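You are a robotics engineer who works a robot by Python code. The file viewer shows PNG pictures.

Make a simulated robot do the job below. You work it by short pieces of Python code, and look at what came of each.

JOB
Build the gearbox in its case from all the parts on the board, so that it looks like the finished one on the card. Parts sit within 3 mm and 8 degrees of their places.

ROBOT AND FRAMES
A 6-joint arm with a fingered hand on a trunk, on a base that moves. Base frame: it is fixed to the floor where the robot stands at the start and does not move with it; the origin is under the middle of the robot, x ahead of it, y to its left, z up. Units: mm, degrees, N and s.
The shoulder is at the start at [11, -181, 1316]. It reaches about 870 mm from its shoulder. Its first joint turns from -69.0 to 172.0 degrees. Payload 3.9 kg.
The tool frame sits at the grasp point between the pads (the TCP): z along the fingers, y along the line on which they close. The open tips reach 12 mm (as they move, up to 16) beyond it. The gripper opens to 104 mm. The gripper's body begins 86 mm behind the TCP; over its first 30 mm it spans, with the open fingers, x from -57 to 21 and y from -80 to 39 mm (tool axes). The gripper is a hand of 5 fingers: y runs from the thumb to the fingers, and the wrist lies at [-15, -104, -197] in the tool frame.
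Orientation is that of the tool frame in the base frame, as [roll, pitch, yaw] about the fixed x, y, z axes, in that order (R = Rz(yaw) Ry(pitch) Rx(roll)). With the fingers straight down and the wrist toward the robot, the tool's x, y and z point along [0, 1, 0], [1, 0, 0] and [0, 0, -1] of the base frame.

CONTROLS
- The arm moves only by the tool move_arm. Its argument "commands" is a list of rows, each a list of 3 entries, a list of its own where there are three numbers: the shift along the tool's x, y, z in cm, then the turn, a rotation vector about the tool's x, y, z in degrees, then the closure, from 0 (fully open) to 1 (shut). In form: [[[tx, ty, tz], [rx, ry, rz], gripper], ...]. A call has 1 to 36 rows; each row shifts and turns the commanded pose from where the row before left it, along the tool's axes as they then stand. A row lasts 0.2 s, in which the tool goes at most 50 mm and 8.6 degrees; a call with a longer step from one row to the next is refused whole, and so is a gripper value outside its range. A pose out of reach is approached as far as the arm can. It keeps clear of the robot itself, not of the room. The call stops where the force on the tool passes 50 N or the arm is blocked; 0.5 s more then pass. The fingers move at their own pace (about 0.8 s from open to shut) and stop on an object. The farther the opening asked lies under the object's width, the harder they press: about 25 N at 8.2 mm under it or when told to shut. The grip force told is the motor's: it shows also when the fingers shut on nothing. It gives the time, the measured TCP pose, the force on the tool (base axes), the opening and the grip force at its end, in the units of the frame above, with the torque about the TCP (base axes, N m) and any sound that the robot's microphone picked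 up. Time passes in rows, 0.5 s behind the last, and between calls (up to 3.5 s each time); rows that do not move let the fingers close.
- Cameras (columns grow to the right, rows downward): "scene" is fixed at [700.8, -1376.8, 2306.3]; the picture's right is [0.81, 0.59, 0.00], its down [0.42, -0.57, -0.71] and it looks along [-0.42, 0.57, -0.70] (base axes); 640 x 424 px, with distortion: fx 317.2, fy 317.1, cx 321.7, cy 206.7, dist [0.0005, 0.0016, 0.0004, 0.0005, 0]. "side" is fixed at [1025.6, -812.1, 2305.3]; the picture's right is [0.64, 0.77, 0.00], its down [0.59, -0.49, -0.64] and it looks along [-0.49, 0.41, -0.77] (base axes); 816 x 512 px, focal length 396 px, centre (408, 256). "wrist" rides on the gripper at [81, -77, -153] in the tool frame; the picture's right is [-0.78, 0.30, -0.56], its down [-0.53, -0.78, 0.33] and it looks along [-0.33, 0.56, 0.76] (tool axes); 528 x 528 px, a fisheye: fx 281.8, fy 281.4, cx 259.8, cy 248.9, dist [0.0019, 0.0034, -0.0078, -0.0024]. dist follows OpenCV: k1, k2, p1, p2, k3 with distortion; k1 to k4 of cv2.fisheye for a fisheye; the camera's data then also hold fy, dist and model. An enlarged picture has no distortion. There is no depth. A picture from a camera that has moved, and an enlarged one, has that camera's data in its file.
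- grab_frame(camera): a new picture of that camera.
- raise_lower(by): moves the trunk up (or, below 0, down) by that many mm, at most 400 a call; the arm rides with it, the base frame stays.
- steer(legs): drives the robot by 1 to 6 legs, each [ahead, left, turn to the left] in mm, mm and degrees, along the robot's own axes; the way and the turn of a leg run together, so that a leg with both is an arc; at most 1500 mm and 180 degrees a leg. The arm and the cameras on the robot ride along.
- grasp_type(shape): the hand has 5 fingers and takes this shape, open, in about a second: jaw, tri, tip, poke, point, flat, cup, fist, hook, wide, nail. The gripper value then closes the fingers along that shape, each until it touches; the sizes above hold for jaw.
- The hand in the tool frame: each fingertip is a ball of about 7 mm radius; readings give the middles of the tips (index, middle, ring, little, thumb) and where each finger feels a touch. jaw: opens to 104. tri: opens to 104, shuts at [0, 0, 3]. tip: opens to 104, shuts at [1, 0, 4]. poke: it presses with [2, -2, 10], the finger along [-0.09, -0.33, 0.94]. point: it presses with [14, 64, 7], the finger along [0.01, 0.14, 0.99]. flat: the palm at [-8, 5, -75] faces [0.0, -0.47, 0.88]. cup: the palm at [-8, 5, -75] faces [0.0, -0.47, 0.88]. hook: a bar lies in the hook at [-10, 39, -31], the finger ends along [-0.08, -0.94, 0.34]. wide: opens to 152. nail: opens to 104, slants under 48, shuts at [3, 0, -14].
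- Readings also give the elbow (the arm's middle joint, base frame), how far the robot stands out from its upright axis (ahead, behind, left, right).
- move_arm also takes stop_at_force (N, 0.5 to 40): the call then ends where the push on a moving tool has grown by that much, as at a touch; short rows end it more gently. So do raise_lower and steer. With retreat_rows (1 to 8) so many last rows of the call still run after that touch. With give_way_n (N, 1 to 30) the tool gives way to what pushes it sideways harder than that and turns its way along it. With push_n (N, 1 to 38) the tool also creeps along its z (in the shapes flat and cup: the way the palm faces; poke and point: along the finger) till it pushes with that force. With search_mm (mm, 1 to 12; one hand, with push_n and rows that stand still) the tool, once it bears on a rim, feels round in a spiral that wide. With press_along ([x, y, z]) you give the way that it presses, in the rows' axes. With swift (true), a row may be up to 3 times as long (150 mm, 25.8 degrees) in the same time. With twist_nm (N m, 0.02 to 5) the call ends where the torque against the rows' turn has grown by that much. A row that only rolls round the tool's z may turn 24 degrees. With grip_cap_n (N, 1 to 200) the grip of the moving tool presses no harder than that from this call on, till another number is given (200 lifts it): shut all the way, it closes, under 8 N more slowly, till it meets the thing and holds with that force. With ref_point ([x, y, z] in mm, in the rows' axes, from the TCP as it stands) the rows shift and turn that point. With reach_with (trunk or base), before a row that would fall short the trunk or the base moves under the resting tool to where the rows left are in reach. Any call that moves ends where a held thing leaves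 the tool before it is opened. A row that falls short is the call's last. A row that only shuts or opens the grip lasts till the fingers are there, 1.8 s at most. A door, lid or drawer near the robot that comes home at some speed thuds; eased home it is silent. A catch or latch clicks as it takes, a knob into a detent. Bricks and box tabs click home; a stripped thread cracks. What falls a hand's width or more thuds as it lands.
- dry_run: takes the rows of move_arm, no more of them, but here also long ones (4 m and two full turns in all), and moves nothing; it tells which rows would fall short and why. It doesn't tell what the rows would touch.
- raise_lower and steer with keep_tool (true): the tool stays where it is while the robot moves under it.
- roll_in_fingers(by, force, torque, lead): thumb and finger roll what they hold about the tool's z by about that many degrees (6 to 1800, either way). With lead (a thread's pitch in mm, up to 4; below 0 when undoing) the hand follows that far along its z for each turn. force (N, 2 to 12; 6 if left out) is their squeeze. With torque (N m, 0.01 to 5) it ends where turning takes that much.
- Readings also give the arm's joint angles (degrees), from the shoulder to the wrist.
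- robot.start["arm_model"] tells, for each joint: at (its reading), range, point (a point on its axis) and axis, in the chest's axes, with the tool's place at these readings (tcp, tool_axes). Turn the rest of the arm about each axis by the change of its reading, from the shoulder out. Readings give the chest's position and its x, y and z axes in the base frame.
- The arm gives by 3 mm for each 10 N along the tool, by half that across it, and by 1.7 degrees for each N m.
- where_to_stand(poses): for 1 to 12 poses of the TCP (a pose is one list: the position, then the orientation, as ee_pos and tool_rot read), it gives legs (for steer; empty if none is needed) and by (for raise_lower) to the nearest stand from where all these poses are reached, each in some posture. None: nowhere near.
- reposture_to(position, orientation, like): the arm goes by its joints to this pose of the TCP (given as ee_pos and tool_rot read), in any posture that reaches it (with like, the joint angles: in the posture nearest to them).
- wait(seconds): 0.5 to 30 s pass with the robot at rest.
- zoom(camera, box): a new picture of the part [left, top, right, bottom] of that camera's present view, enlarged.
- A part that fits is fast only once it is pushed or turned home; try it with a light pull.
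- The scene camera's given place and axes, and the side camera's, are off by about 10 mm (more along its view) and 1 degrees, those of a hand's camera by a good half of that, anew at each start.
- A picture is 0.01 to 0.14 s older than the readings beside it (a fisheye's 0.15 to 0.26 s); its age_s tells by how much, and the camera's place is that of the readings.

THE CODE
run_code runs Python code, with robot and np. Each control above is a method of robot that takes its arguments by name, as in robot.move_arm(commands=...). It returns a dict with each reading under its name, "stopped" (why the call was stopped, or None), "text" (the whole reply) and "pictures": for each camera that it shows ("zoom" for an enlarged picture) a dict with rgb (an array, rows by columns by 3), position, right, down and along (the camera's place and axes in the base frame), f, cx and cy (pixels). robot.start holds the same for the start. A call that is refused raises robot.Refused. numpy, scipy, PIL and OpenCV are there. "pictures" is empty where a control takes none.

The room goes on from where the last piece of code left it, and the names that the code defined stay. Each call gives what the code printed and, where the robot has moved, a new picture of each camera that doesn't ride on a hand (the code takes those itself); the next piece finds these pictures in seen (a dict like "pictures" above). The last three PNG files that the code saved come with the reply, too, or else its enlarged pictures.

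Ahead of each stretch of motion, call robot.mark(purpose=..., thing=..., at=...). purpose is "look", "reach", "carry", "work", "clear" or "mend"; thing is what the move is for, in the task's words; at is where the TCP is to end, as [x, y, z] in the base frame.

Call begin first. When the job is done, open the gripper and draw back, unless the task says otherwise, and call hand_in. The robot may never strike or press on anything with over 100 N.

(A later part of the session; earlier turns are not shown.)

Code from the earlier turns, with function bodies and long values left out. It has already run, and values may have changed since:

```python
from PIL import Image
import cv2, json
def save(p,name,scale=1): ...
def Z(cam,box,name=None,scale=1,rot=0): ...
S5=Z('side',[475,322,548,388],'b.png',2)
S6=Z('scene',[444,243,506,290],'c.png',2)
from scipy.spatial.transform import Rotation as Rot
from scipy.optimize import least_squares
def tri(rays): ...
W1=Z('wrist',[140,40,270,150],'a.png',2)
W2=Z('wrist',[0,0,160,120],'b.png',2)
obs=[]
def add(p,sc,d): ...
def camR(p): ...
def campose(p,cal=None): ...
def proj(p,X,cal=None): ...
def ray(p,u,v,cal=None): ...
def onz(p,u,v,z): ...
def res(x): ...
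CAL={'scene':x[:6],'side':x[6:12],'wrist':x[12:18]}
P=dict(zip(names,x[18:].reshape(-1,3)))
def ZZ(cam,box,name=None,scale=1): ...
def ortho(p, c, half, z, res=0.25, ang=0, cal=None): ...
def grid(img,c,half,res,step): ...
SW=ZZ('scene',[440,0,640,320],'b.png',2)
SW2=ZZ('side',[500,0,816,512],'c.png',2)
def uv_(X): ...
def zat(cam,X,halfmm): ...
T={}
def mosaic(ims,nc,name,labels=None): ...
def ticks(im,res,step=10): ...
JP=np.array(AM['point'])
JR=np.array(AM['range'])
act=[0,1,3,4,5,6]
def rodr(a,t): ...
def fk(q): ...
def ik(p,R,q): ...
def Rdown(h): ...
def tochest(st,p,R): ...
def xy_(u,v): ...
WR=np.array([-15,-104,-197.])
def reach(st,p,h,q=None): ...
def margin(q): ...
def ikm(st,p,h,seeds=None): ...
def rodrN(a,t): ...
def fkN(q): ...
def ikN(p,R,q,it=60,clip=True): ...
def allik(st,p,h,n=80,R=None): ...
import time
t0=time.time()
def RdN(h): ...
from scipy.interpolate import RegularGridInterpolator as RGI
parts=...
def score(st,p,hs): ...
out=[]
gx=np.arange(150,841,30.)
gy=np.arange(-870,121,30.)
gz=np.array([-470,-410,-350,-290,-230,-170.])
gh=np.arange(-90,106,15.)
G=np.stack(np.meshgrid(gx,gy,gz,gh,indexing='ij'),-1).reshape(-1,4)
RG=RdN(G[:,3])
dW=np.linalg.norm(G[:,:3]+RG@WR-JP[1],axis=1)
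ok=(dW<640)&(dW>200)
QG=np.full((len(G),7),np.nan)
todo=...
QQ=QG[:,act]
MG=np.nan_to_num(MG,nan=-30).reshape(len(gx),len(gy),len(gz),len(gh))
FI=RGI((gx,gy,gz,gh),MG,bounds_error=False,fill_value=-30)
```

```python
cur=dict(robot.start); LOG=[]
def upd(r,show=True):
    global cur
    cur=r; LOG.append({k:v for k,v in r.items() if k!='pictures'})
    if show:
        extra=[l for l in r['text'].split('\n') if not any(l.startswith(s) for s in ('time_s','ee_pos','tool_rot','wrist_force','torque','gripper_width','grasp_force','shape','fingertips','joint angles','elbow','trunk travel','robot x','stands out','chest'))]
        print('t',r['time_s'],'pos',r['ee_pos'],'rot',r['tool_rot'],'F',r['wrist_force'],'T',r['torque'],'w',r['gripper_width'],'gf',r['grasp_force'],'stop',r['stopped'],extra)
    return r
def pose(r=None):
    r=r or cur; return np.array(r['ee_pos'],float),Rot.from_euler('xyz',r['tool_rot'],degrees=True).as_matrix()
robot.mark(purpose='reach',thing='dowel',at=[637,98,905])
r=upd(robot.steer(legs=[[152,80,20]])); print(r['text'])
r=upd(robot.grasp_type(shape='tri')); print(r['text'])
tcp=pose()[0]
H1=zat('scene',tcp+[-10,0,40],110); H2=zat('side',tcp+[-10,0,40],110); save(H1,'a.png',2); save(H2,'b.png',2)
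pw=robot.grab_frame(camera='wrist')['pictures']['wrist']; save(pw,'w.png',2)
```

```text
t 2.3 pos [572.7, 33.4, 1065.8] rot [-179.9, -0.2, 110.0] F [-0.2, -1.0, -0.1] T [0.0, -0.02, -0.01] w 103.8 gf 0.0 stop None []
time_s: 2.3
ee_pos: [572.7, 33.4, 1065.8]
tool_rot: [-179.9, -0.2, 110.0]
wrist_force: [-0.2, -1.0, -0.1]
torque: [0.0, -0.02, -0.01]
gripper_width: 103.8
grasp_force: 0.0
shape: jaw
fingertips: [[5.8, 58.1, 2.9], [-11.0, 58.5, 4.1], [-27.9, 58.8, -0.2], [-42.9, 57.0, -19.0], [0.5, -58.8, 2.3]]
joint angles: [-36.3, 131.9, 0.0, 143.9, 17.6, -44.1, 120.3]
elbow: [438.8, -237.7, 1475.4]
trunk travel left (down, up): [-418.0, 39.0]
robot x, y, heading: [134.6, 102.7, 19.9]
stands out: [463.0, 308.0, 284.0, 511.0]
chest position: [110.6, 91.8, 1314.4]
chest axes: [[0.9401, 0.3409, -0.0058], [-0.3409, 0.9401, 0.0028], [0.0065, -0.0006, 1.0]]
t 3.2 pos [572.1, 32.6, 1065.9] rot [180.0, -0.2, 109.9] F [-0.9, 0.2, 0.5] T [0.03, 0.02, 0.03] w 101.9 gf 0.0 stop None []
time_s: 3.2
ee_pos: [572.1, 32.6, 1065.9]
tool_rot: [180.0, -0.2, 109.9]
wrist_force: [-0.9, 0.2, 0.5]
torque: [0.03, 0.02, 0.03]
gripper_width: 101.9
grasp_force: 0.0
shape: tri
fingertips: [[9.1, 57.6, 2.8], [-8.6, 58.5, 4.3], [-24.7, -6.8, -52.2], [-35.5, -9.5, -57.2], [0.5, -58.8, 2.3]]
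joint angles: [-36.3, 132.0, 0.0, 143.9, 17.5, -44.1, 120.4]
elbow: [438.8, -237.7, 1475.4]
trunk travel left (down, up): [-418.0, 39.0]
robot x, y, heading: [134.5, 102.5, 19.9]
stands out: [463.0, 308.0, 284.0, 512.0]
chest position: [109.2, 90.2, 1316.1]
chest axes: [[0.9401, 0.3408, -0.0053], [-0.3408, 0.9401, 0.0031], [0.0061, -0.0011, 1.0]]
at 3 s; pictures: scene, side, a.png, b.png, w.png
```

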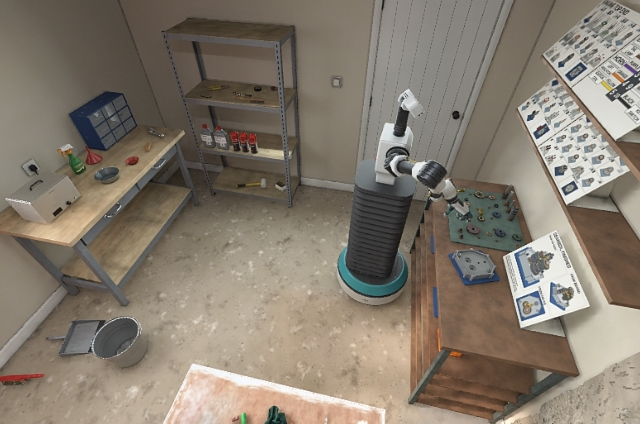

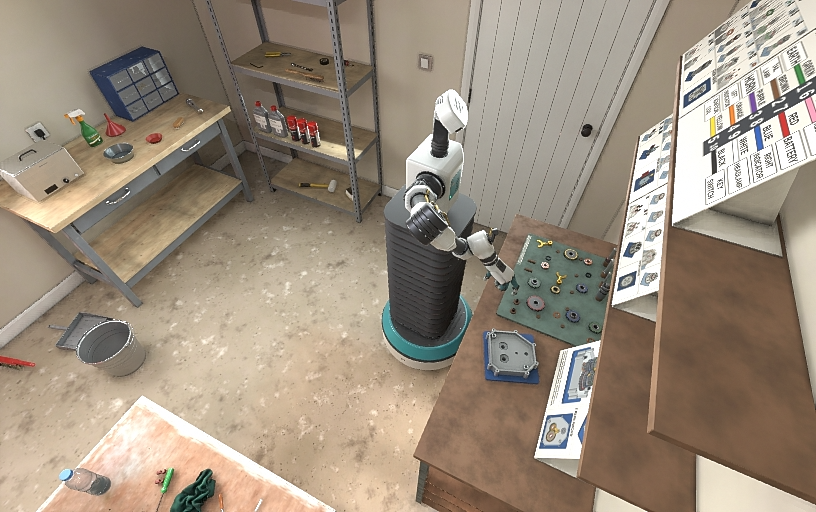

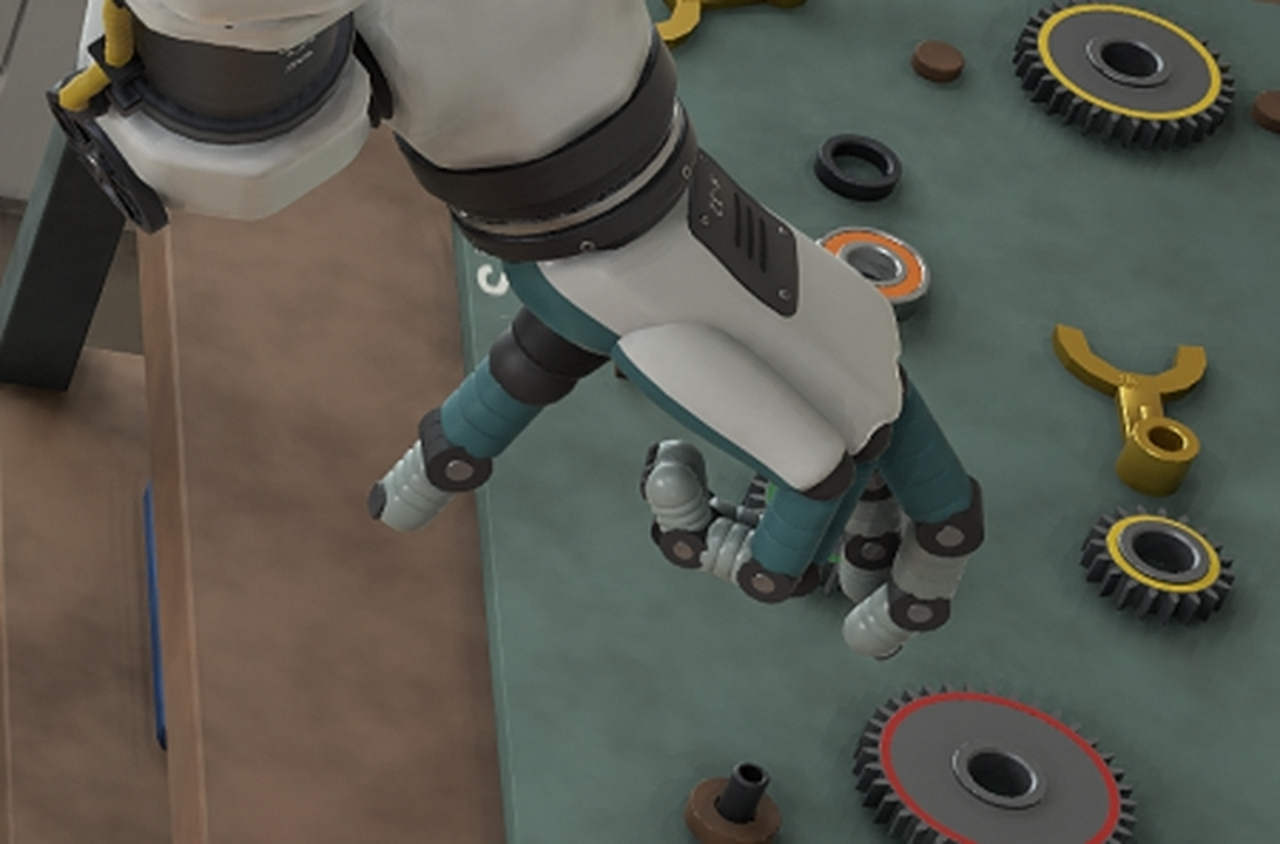

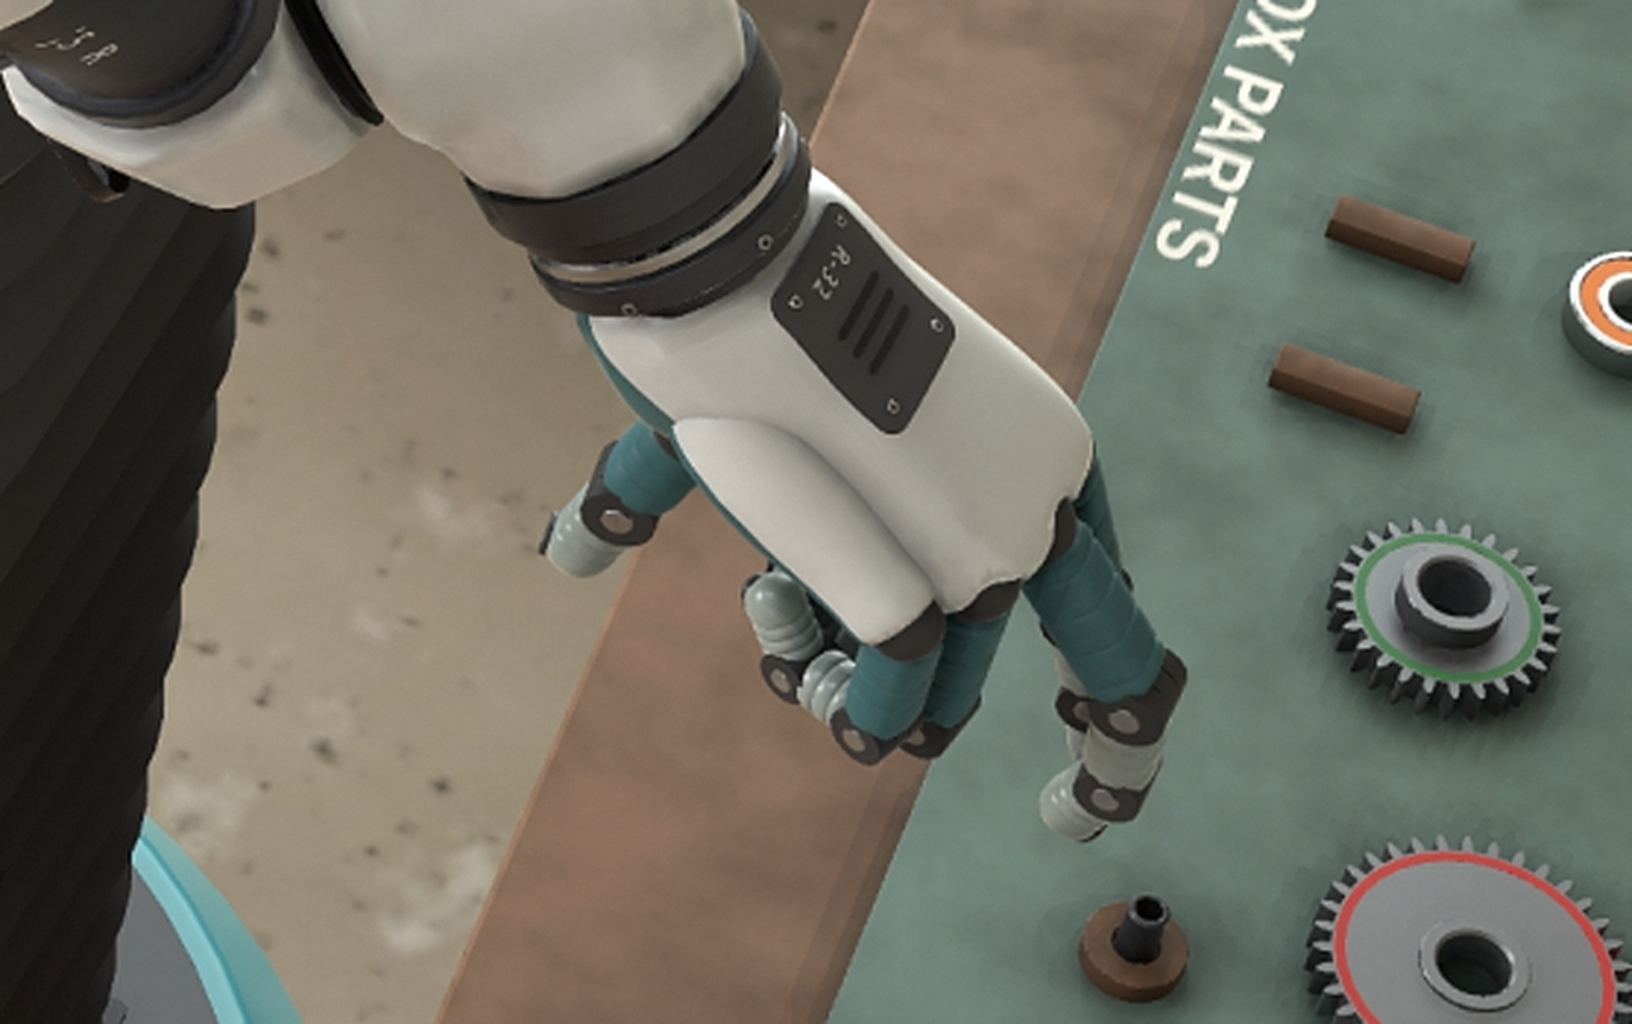

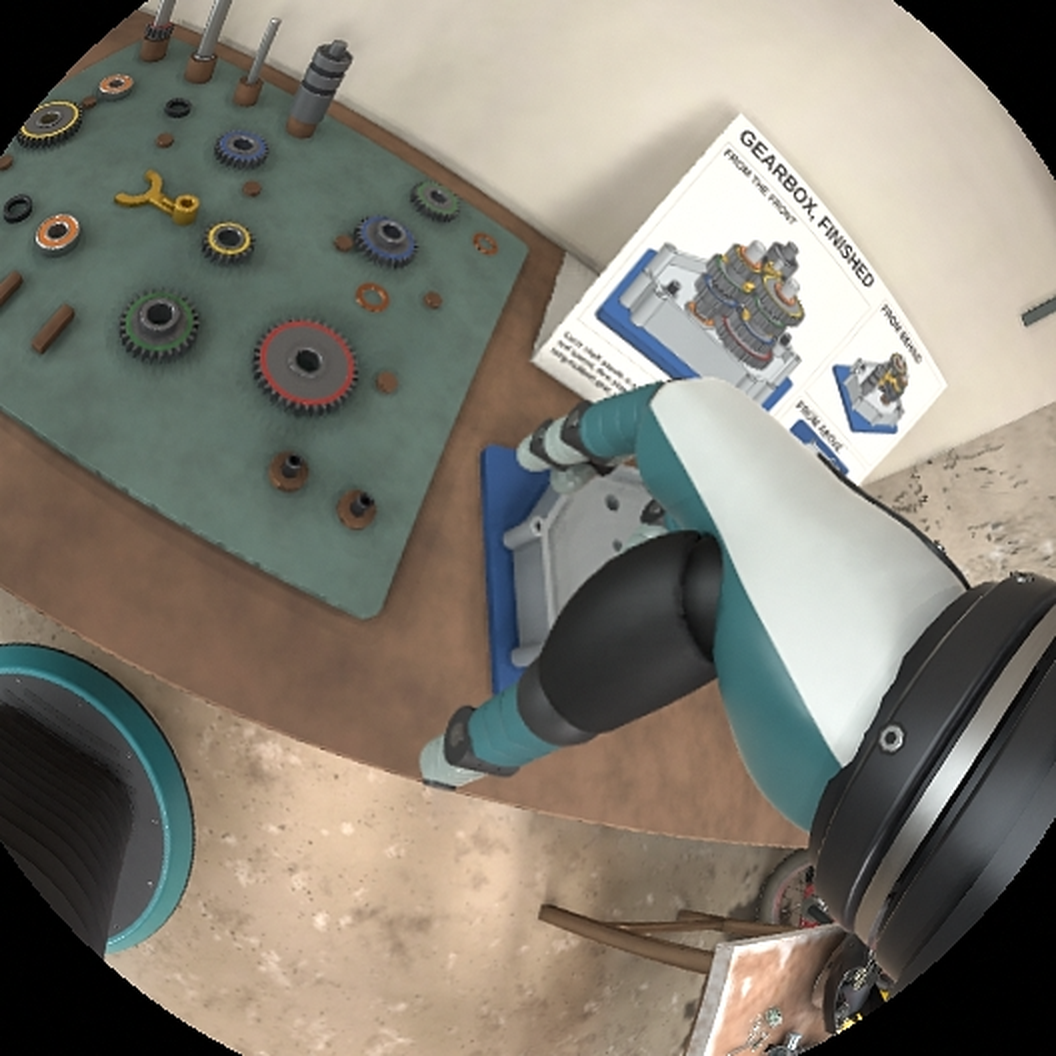

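```python
from scipy.optimize import minimize
from scipy.ndimage import map_coordinates, gaussian_filter
def wfull():
    global WF
    WF=robot.grab_frame(camera='wrist')['pictures']['wrist']; WF['cam']='wrist'; return WF
def fproj(p,X):
    o,R=campose(p); Y=(np.asarray(X,float)-o)@R; r=np.hypot(Y[...,0],Y[...,1]); th=np.arctan2(r,Y[...,2]); k=p['dist']
    td=th*(1+k[0]*th**2+k[1]*th**4+k[2]*th**6+k[3]*th**8)
    return np.stack([p['f']*td*Y[...,0]/r+p['cx'],p['fy']*td*Y[...,1]/r+p['cy']],-1)
def wz(X,half):
    u,v=fproj(WF,X); d=np.linalg.norm(np.array(X)-campose(WF)[0]); h=max(half*WF['f']/d,14)
    if np.hypot(u-260,v-249)>300: return None
    b=[max(0,u-h),max(0,v-h),min(528,u+h),min(528,v+h)]
    if b[2]-b[0]<8 or b[3]-b[1]<8: return None
    try: return ZZ('wrist',[float(t) for t in b])
    except robot.Refused as e: print(e); return None
def chan(img,kind):
    I=img.astype(np.float32)
    if kind=='g': return I.mean(2)[...,None]
    if kind=='c':
        s=I.sum(2,keepdims=True)+60; return 400*np.concatenate([I[...,:1]-I[...,1:2],I[...,1:2]-I[...,2:]],2)/s
    return I
def fitc(p,X,bands,kind='g',srch=3.0,arc=None,res=0.12):
    X=np.array(X,float); rmax=max(b[1] for b in bands); half=rmax+srch+2
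    im=ortho(p,X,half,X[2],res); n=im.shape[0]; C=chan(im,kind); valid=(im.sum(2)>0)
    valid=cv2.erode(valid.astype(np.uint8),np.ones((9,9),np.uint8)).astype(np.float32)
    th=np.radians(np.linspace(*(arc or (0,360)),120,endpoint=False)); cs,sn=np.cos(th),np.sin(th)
    rs=np.concatenate([np.arange(a,b,0.15) for a,b in bands])
    def prep(sig):
        return [(gaussian_filter(C[...,i],sig/res,order=(1,0))*valid,gaussian_filter(C[...,i],sig/res,order=(0,1))*valid) for i in range(C.shape[2])]
    def sc(d,Gs,prof=False):
        rr=((n-1)/2-(d[0]+rs[:,None]*cs)/res).astype(np.float32); cc=((n-1)/2-(d[1]+rs[:,None]*sn)/res).astype(np.float32)
        t=0
        for gr,gc in Gs:
            g=map_coordinates(gr,[rr,cc],order=1)*cs+map_coordinates(gc,[rr,cc],order=1)*sn
            g=np.sign(g)*np.sqrt(np.abs(g)+0.2)-np.sign(g)*np.sqrt(0.2)
            t=t+g.mean(1)**2
        return t if prof else -t.sum()
    Gs=prep(0.45); g=np.arange(-srch,srch+.01,0.5)
    d0=min(((a,b) for a in g for b in g),key=lambda d:sc(d,Gs))
    Gs=prep(0.22)
    s=minimize(sc,d0,args=(Gs,),method='Nelder-Mead',options=dict(xatol=0.01,fatol=1e-5,initial_simplex=np.array(d0)+np.array([[0,0],[.3,0],[0,.3]])))
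    Y=X+[s.x[0],s.x[1],0]; pr=sc(s.x,Gs,True); rb=rs[np.argmax(pr)]
    vis=im.copy()
    for a in range(0,120,4):
        for r_ in (rb,):
            cv2.circle(vis,(int(round((n-1)/2-(s.x[1]+r_*sn[a])/res)),int(round((n-1)/2-(s.x[0]+r_*cs[a])/res))),max(1,n//220),(0,255,255),-1)
    return Y,rb,-s.fun,cv2.resize(vis,(220,220),interpolation=cv2.INTER_AREA)
FE={}
for k,ro in dict(red=33,yelL=28,yelS=16,bluS=20,bluH=24,grnS=21,grnH=23).items():
    FE[k]=([(ro-3.8,ro+1)],'c'); P[k]=np.array([P[k][0],P[k][1],898.6])
for k in('brg1','brg2'): FE[k]=([(9.5,16)],'c')
for k in('bL','bR'): FE[k]=([(16.8,18.6)],'g')
FE['rail']=([(4.4,6)],'g'); FE['drum']=([(6.4,8)],'g')
for k in('d1','d2'): FE[k]=([(4.3,6),(7.6,9.4)],'g')
for i in range(1,9): FE['e%d'%i]=([(2.2,3.8),(5.6,7.4)],'g')
for k in('wash1','wash2'): FE[k]=([(8,10),(13,15)],'c')
for k in('fork1','fork2'): FE[k]=([(4.5,6.2),(8.6,10.4)],'g')
for k in('dow1','dow2'): FE[k]=([(2,5.2)],'g')
OB=[]; VIEW=0
def meas(p,k,view=None,srch=3.0):
    Y,rb,s,vis=fitc(p,P[k],*FE[k],srch=srch); return dict(p=p,k=k,uv=proj(p,Y),view=view,Y=Y,r=rb,s=s,vis=vis)
def inpic(p,X,m=0):
    u,v=proj(p,X); return m<u<p['rgb'].shape[1]-m and m<v<p['rgb'].shape[0]-m
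new=[]
for c in('side','scene'):
    for k in FE:
        if k in T: p=T[k][c]
        else: p=S5 if c=='side' else S6
        new.append(meas(p,k))
mosaic([o['vis'] for o in new],8,'a.png',['%s %s %.1f %.0f'%(o['p']['cam'],o['k'],o['r'],o['s']) for o in new]); fixed_new=new
wfull(); new=[]
for k in ['red','yelL','yelS','bluS','bluH','grnS','grnH','brg1','brg2','wash1','wash2','fork2','dow1','dow2','drum','e2']:
    p=wz(P[k],FE[k][0][-1][1]+14)
    if p is not None: new.append(meas(p,k,1,srch=6))
mosaic([o['vis'] for o in new],8,'b.png',['%s %.1f %.0f'%(o['k'],o['r'],o['s']) for o in new]); w1_new=new
for o in new: print(o['k'],o['Y']-P[o['k']])
```

```text
red [-0.62 -1.64  0.  ]
yelS [-0.82 -1.77  0.  ]
bluS [-0.94 -3.    0.  ]
bluH [-0.96 -3.31  0.  ]
grnS [-1.5  -2.83  0.  ]
grnH [ 0.31 -2.56  0.  ]
brg1 [-1.3 -2.2  0. ]
brg2 [-1.48 -3.21  0.  ]
wash1 [-0.53 -2.76  0.  ]
wash2 [-0.26 -3.85  0.  ]
fork2 [-0.08 -2.83  0.  ]
dow1 [-0.57 -1.75  0.  ]
dow2 [-0.49 -1.66  0.  ]
drum [-0.75 -1.37  0.  ]
e2 [-0.12 -1.65  0.  ]
at 3 s; pictures: a.png, b.png
```

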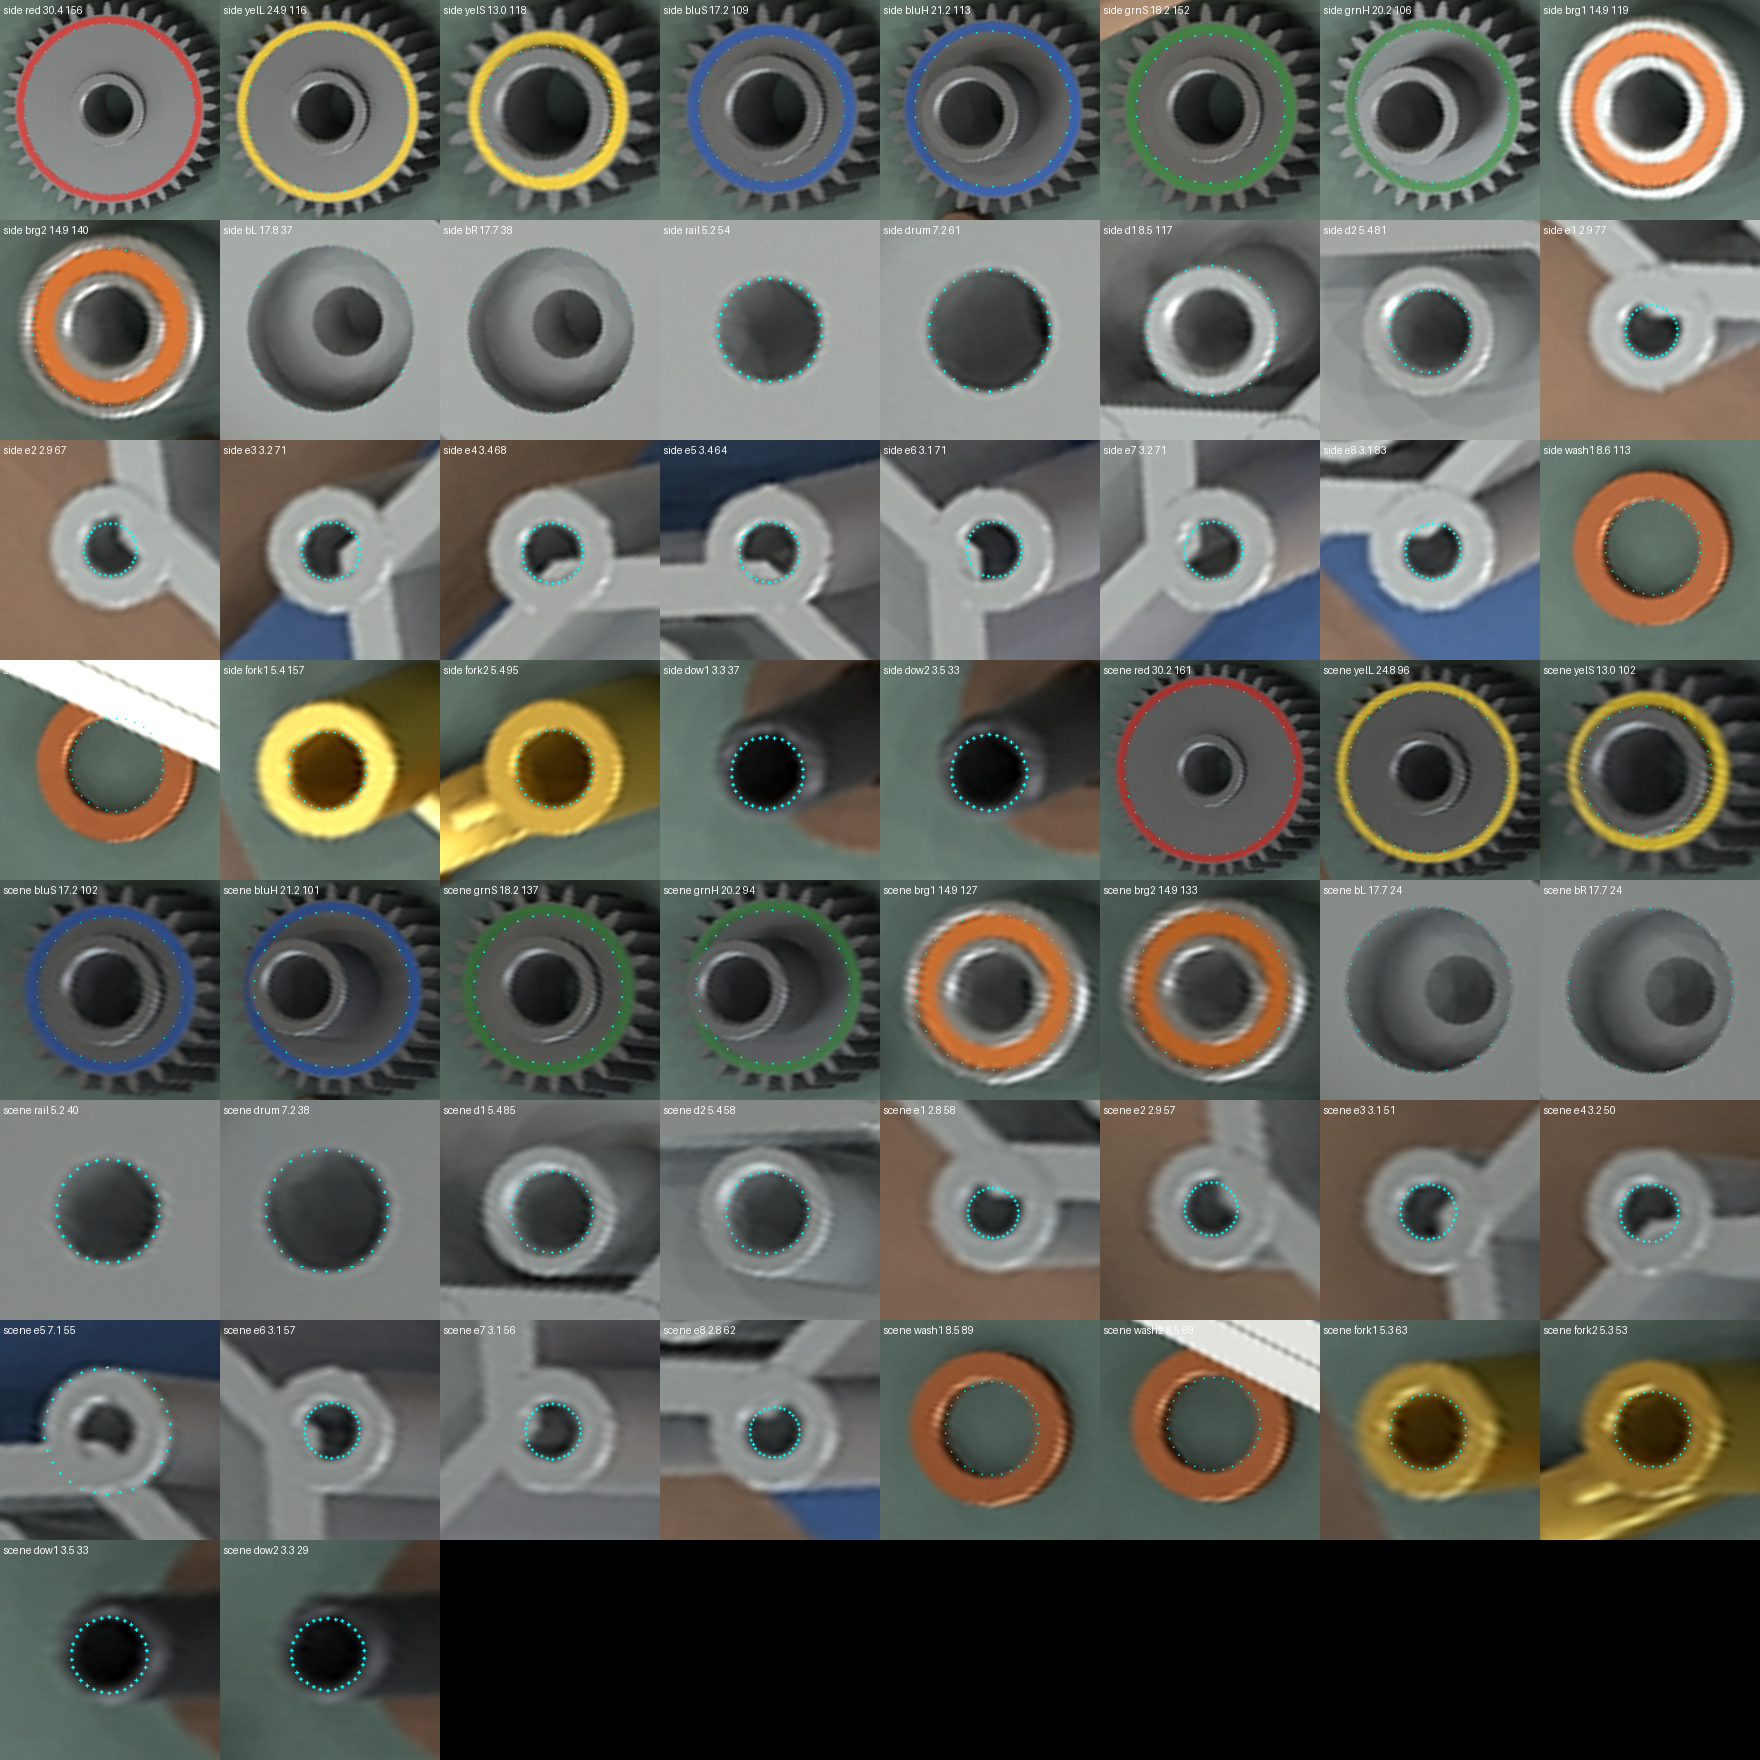

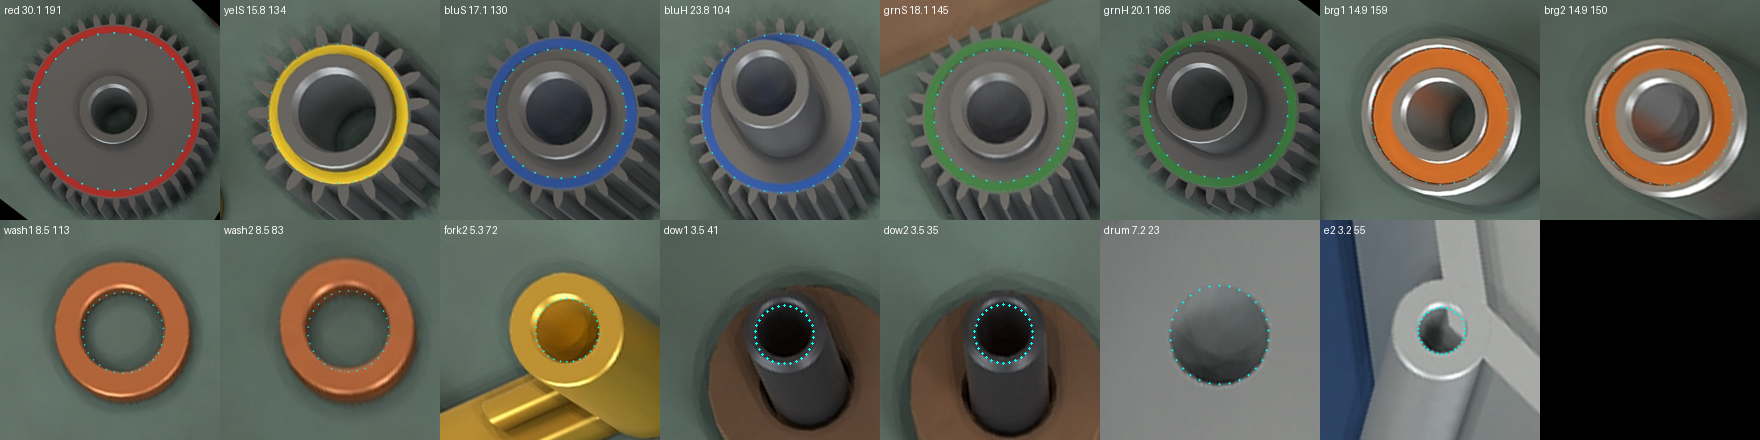

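```python
OB=[o for o in fixed_new if o['k']!='wash2']+w1_new
for k in ['bL','bR','rail','drum','d1','d2','e1','e2','e3','e6','e7','e8']: OB.append(meas(W1,k,0))
for k in ['red','grnS','wash1','dow1','dow2']: OB.append(meas(W2,k,0))
OLD=[o for o in obs if o[1] not in FE]
SIG={'rail':.08,'drum':.08,'bL':.08,'bR':.08}
GR=[['e%d'%i for i in range(1,9)],['pad%d'%i for i in range(1,8)],['bL','bR','rail','drum'],['d1','d2'],['red','yelL','yelS','bluS','grnS','grnH','bluH'],['wash1','wash2'],['brg1','brg2'],['sp1','sp2'],['fork1','fork2'],['dow1','dow2']]
VP={}; EXTRA=[]
def vcal(cal,p,dv):
    if dv is None: return cal
    return {'wrist':cal['wrist']+dv}
def BA(verbose=True):
    global CAL,P,VP
    nm=sorted({o['k'] for o in OB}|{o[1] for o in OLD}); vs=sorted({o['view'] for o in OB if o['view'] is not None})
    def sg(o): return SIG.get(o['k'],.3 if o['k'][0]=='e' else .2 if o['k'][:3] in('was','dow','for','d1','d2') else .1)*(2 if o['view']==0 else 1)
    W=[np.linalg.norm(P[o['k']]-campose(o['p'])[0])/o['p']['f']/sg(o) for o in OB]
    def res(x):
        cal={'scene':x[:6],'side':x[6:12],'wrist':x[12:18]}; Q=dict(zip(nm,x[18:18+3*len(nm)].reshape(-1,3))); D=dict(zip(vs,x[18+3*len(nm):].reshape(-1,6)))
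        r=[]; cache={}
        def pj(p,X,view):
            key=(p['cam'],view)
            if key not in cache: cache[key]=campose(p,vcal(cal,p,D.get(view)))
            o,R=cache[key]; Y=(X-o)@R; return np.array([p['f']*Y[0]/Y[2]+p['cx'],p['f']*Y[1]/Y[2]+p['cy']])
        for o,w in zip(OB,W): r.append((pj(o['p'],Q[o['k']],o['view'])-o['uv'])*w)
        for p,n,u,v in OLD: r.append((pj(p,Q[n],0 if p['cam']=='wrist' else None)-[u,v])/1.0)
        r+=[x[:6]/[8,8,15,.8,.8,.8],x[6:12]/[8,8,15,.8,.8,.8],x[12:18]/[4,4,6,.5,.5,.5]]
        for d in D.values(): r.append(d/[.25,.25,.25,.04,.04,.04])
        for g in GR:
            z=np.array([Q[k][2] for k in g if k in Q]); r.append((z-z.mean())/0.03)
        for f in EXTRA: r.append(np.atleast_1d(f(cal,Q)))
        return np.concatenate(r)
    x0=np.concatenate([CAL['scene'],CAL['side'],CAL['wrist']]+[P[k] for k in nm]+[VP.get(v,np.zeros(6)) for v in vs])
    s=least_squares(res,x0,loss='soft_l1',max_nfev=25,x_scale='jac'); x=s.x
    CAL={'scene':x[:6],'side':x[6:12],'wrist':x[12:18]}; P.update(dict(zip(nm,x[18:18+3*len(nm)].reshape(-1,3).copy()))); VP=dict(zip(vs,x[18+3*len(nm):].reshape(-1,6)))
    sd=np.sqrt(np.diag(np.linalg.inv(s.jac.T@s.jac)))
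    if verbose:
        print(CAL,'rms',np.sqrt(np.mean(s.fun**2)),'sd wrist',sd[12:18]); print(VP)
        print('big',[(o['p']['cam'],o['view'],o['k'],np.round(s.fun[2*i:2*i+2],1).tolist()) for i,o in enumerate(OB) if np.abs(s.fun[2*i:2*i+2]).max()>2.5])
    return s
t0=time.time(); s=BA(); print(time.time()-t0)
for k in ['dow1','dow2','d1','d2','bL','bR','rail','drum','red','brg1','wash1']: print(k,P[k])
print(np.linalg.norm(P['bL']-P['bR']))
def tips(r=None):
    r=r or cur; p,R=pose(r); return p+np.array(r['fingertips'])@R.T
def drawtips(p,sc=2,name=None,idx=(0,1,4),r=None):
    im=cv2.resize(np.ascontiguousarray(p['rgb']),None,fx=sc,fy=sc,interpolation=cv2.INTER_CUBIC); o,_=campose(p)
    for i in idx:
        X=tips(r)[i]; d=X-o; d/=np.linalg.norm(d); a=np.cross(d,[0,0,1]); a/=np.linalg.norm(a); b=np.cross(d,a)
        for t in np.arange(0,6.28,.2):
            u,v=(proj(p,X+7*(a*np.cos(t)+b*np.sin(t)))+.5)*sc-.5; cv2.circle(im,(int(round(u)),int(round(v))),1,(255,0,0),-1)
    if name: Image.fromarray(im).save(name)
    return im
TI=wz(tips()[0],22); TT=wz(tips()[4],22)
mosaic([drawtips(TI,1.5),drawtips(TT,1.5)],2,'a.png'); drawtips(H1,2,'b.png')
```

```text
{'scene': array([-8.22,  0.74,  2.78,  0.67,  0.15, -1.21]), 'side': array([ 4.82, -6.26,  1.83,  0.02,  0.32, -0.34]), 'wrist': array([ 0.14, -0.66,  3.3 , -0.14,  0.33, -0.33])} rms 0.8276638818754145 sd wrist [3.2  2.83 4.72 0.13 0.1  0.15]
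{0: array([-0.13, -0.08,  0.21, -0.03,  0.  ,  0.06]), 1: array([-0.25, -0.92, -0.12,  0.06,  0.01,  0.01])}
big [('scene', None, 'brg1', [1.4, -4.4]), ('scene', None, 'brg2', [-0.5, -2.7]), ('wrist', 1, 'bluH', [-0.6, -3.0]), ('wrist', 1, 'grnS', [-1.6, -5.7]), ('wrist', 0, 'drum', [-2.6, -1.1])]
2.3306243419647217
dow1 [616.41 143.7  908.34]
dow2 [637.02  98.01 908.34]
d1 [673.36 -67.33 926.42]
d2 [836.3  -71.   926.42]
bL [724.11 -67.21 914.67]
bR [ 760.04 -102.16  914.68]
rail [775.76 -49.97 914.68]
drum [801.03 -23.84 914.68]
red [673.81 198.23 898.66]
brg1 [571.35 392.6  898.18]
wash1 [764.7  225.57 887.63]
50.124636882838516
at 3 s; pictures: a.png, b.png
```

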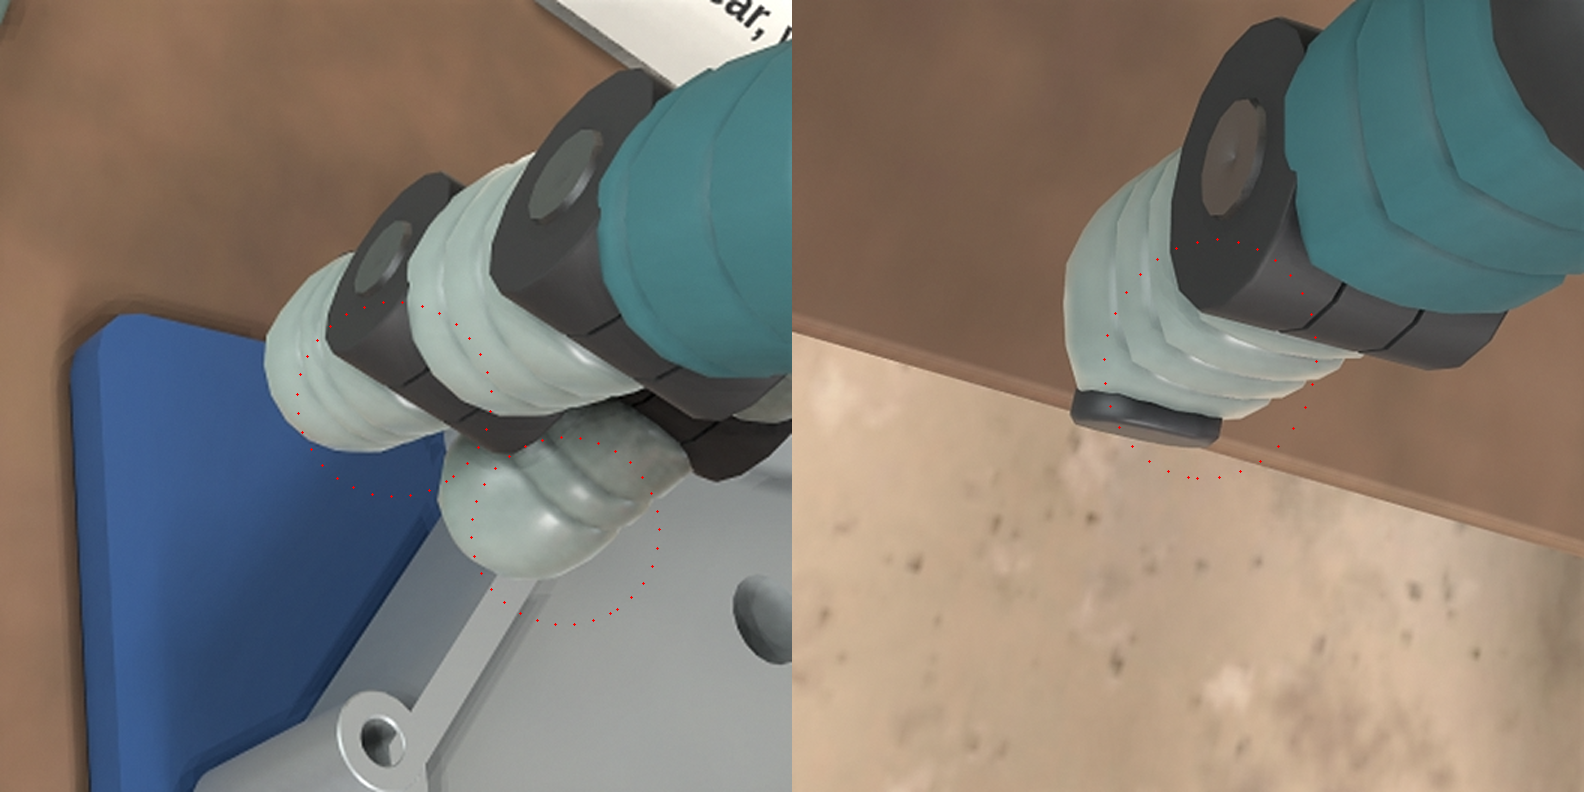

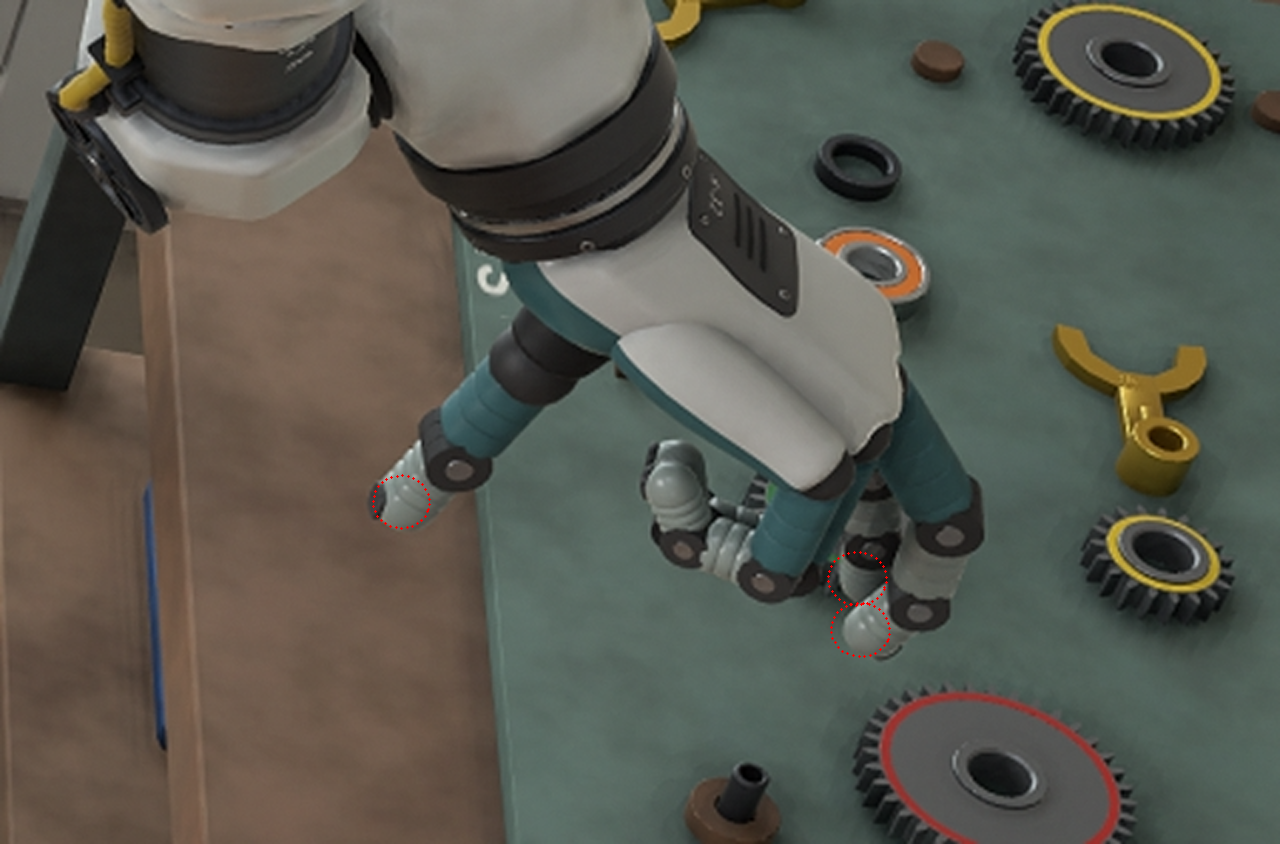

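```python
tp=tips().copy()
TIPOBS=[(TI,tp[0],(360,357),1.5,.5),(TI,tp[1],(532,487),1.5,.5),(TT,tp[4],(1180-792,312),1.5,1.0),(H1,tp[1],(869,631),2,.8),(H1,tp[4],(405,505),2,1.0),(H1,tp[3],(676,485),2,.8),(H2,tp[1],(1072,808),2,.8),(H2,tp[3],(778,600),2,.8),(H2,tp[4],(578,545),2,1.0)]
def tipres(cal,Q):
    r=[]
    for p,X,uv,sc,sg in TIPOBS:
        r.append((proj(p,X,cal)-((np.array(uv)+.5)/sc-.5))*np.linalg.norm(X-np.array(p['position']))/p['f']/sg)
    return np.concatenate(r)
EXTRA=[tipres]
import inspect
_ls=least_squares
def least_squares(f,x0,**k):
    if k.get('x_scale')=='jac':
        s=_ls(f,x0,method='lm'); w=1/(1+(s.fun/2)**2)**.25
        s2=_ls(lambda x:f(x)*w,s.x,method='lm'); s2.fun=s2.fun/w; return s2
    return _ls(f,x0,**k)
t0=time.time(); s=BA(); print(time.time()-t0, tipres(CAL,P))
for k in ['dow1','dow2','d1','d2','bL','bR','rail','drum','red','brg1','wash1']: print(k,P[k])
print(np.linalg.norm(P['bL']-P['bR']))
p0,R0=pose()
for nm,a,b in [('thumbIP',(459,469),(616,521)),('litDIP',(683,549),(781,683)),('litPIP',(763,582),(854,740)),('midPIP',(952,535),(1122,719)),('midDIP',(920,612),(1103,798)),('idxDIP',(872,550),(1078,712)),('litMCP',(825,478),(905,635)),('ringPIP',(806,582),(917,741))]:
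    X,e=tri([ray(H1,a[0]/2,a[1]/2),ray(H2,b[0]/2,b[1]/2)]); print(nm,(X-p0)@R0,np.round(e,1))
```

```text
{'scene': array([-8.9 , -1.24,  6.53,  0.78,  0.16, -0.85]), 'side': array([ 1.83, -3.84,  5.89,  0.22,  0.35,  0.  ]), 'wrist': array([ 1.67,  1.03, -0.29, -0.44,  0.51, -0.14])} rms 0.4513788571738279 sd wrist [0.36 0.34 0.49 0.06 0.05 0.07]
{0: array([-0.02, -0.08, -0.  , -0.04,  0.  ,  0.04]), 1: array([-0.02, -0.03, -0.07,  0.05, -0.  , -0.04])}
big []
1.1940393447875977 [ 0.1   0.92 -0.28  0.88  0.93 -1.73  0.45  0.22  1.22  0.34 -1.16 -1.12 -0.22 -0.38 -0.04 -0.89  1.4   0.74]
dow1 [613.75 139.22 911.51]
dow2 [634.1   93.59 911.51]
d1 [669.71 -71.32 929.65]
d2 [831.92 -76.24 929.66]
bL [720.21 -71.62 917.93]
bR [ 755.81 -106.66  917.94]
rail [771.7  -54.85 917.94]
drum [796.98 -29.11 917.94]
red [671.29 193.34 901.37]
brg1 [570.07 388.08 900.35]
wash1 [761.86 219.77 890.5 ]
49.953135173717676
thumbIP [ -6.29 -52.05 -20.27] [0. 0.]
litDIP [-44.47  -2.41 -42.75] [0.5 0.5]
litPIP [-51.45  16.52 -43.91] [0.3 0.3]
midPIP [-18.43  63.09 -43.51] [0.3 0.3]
midDIP [-16.81  64.93 -13.67] [0.2 0.2]
idxDIP [ -0.74  52.57 -16.8 ] [0.1 0.1]
litMCP [-50.01  19.73 -81.52] [0. 0.]
ringPIP [-42.89  28.02 -39.94] [0.5 0.5]
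at 3 s; pictures: none, as the robot has not moved
```

```python
GRIP=0.0
def head(R=None):
    R=pose()[1] if R is None else R; return np.degrees(np.arctan2(R[1,1],R[0,1]))
def dense(W,rad):
    W=[np.array(w,float) for w in W]; out=[W[0]]
    for i in range(1,len(W)-1):
        a,b,c=W[i-1],W[i],W[i+1]; la,lc=np.linalg.norm(b-a),np.linalg.norm(c-b)
        if la<1e-6 or lc<1e-6: continue
        rr=rad[i-1] if hasattr(rad,'__len__') else rad
        ra=min(rr,la*(0.5 if i>1 else 0.7)); rc=min(rr,lc*(0.5 if i<len(W)-2 else 0.7))
        p0=b+(a-b)/la*ra; p2=b+(c-b)/lc*rc
        for t in np.linspace(0,1,12): out.append((1-t)**2*p0+2*t*(1-t)*b+t*t*p2)
    out.append(W[-1]); out=np.array(out); s=np.concatenate([[0],np.cumsum(np.linalg.norm(np.diff(out,axis=0),axis=1)+1e-9)])
    f=np.linspace(0,1,400); return np.stack([np.interp(f*s[-1],s,out[:,i]) for i in range(3)],1),f,s[-1]
def plan(W,R1=None,g=None,v=42,w=7.8,rad=40,rspan=(0,1),gspan=(0,.8),v0=None,v1=None,start=None,n=None):
    p0,R0=start or pose(); R1=R0 if R1 is None else (Rdown(R1) if np.isscalar(R1) else R1); g=GRIP if g is None else g
    D,f,L=dense([p0]+list(W),rad); rv=Rot.from_matrix(R0.T@R1).as_rotvec(); ang=np.degrees(np.linalg.norm(rv))
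    fr=np.clip((f-rspan[0])/(rspan[1]-rspan[0]),0,1); fg=np.clip((f-gspan[0])/(gspan[1]-gspan[0]),0,1)
    s=f*L; v0=v0 or min(v,12); v1=v1 or min(v,8)
    vv=np.minimum(v,np.minimum(np.sqrt(v0**2+2*14*s),np.sqrt(v1**2+2*10*(L-s))))
    dt=np.maximum(np.diff(s)/vv[1:],np.diff(fr)*ang/w); t=np.concatenate([[0],np.cumsum(dt+1e-9)]); N=n or max(1,int(np.ceil(t[-1])))
    ff=np.interp(np.arange(1,N+1)/N*t[-1],t,f); rows=[]; pp,RR=p0,R0
    for x in ff:
        p=np.array([np.interp(x,f,D[:,i]) for i in range(3)]); R=R0@Rot.from_rotvec(rv*np.interp(x,f,fr)).as_matrix()
        rows.append([(RR.T@(p-pp)/10).tolist(),np.degrees(Rot.from_matrix(RR.T@R).as_rotvec()).tolist(),float(np.clip(GRIP+(g-GRIP)*np.interp(x,f,fg),0,1))]); pp,RR=p,R
    return rows
def run(rows,**k):
    global GRIP
    r=upd(robot.move_arm(commands=rows,**k)); GRIP=rows[-1][2]; return r
def go(W,R1=None,g=None,kw=None,**k):
    rows=plan(W,R1,g,**k); r=run(rows,**(kw or {})); p,R=pose()
    print('  rows',len(rows),'err',p-np.array(W[-1]),'tilt',np.degrees(R[:2,2]),'head %.1f'%head(),'q',r['joint angles']); return r
def gw(w): return float(np.clip(1-w/104,0,1))
def dry(W,R1=None,**k): print(robot.dry_run(commands=plan(W,R1,**k))['text'])
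X=P['dow2']
dry([[X[0],X[1],990],[X[0],X[1],912]],20)
robot.mark(purpose='reach',thing='dowel',at=[float(X[0]),float(X[1]),912])
r=go([[X[0],X[1],985],[X[0],X[1],935]],20,gw(30)); print(r['fingertips'])
wfull(); save(WF,'w.png',2)
```

```text
would fall short: row 3, 4, 5, 6 (row 3: joint 2 at its end (1 is at the shoulder); short by 34.0 mm and 0.0 degrees; the last pose is in reach with the trunk moved by -50.0 mm; with reach_with the robot looks for a place from which the rows are in reach)
fingertips at the last pose, as now bent (base frame): [[684.0, 125.0, 910.0], [692.0, 108.0, 909.0], [635.0, 70.0, 966.0], [637.0, 59.0, 970.0], [578.0, 76.0, 911.0]]
t 5.0 pos [601.4, 63.7, 1030.2] rot [180.0, -0.2, 109.9] F [-0.3, 0.0, -0.5] T [-0.03, 0.01, -0.01] w 59.3 gf 0.1 stop None ['out of reach, approached as far as the arm can: row 3 (row 3: joint 2 at its end (1 is at the shoulder); short by 23.0 mm and 0.0 degrees)', "joints allow a turn about the tool's z of: [0.0, -20.0]"]
  rows 7 err [-32.7  -29.89  95.2 ] tilt [-0.07  0.19] head 19.9 q [-45.6, 147.5, 0.0, 133.1, 6.3, -37.3, 142.7]
[[9.1, 37.5, 4.1], [-7.7, 36.8, 4.1], [-25.1, -6.7, -55.2], [-35.7, -7.5, -61.9], [0.4, -37.6, 3.2]]
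at 5 s; pictures: scene, side, w.png
```

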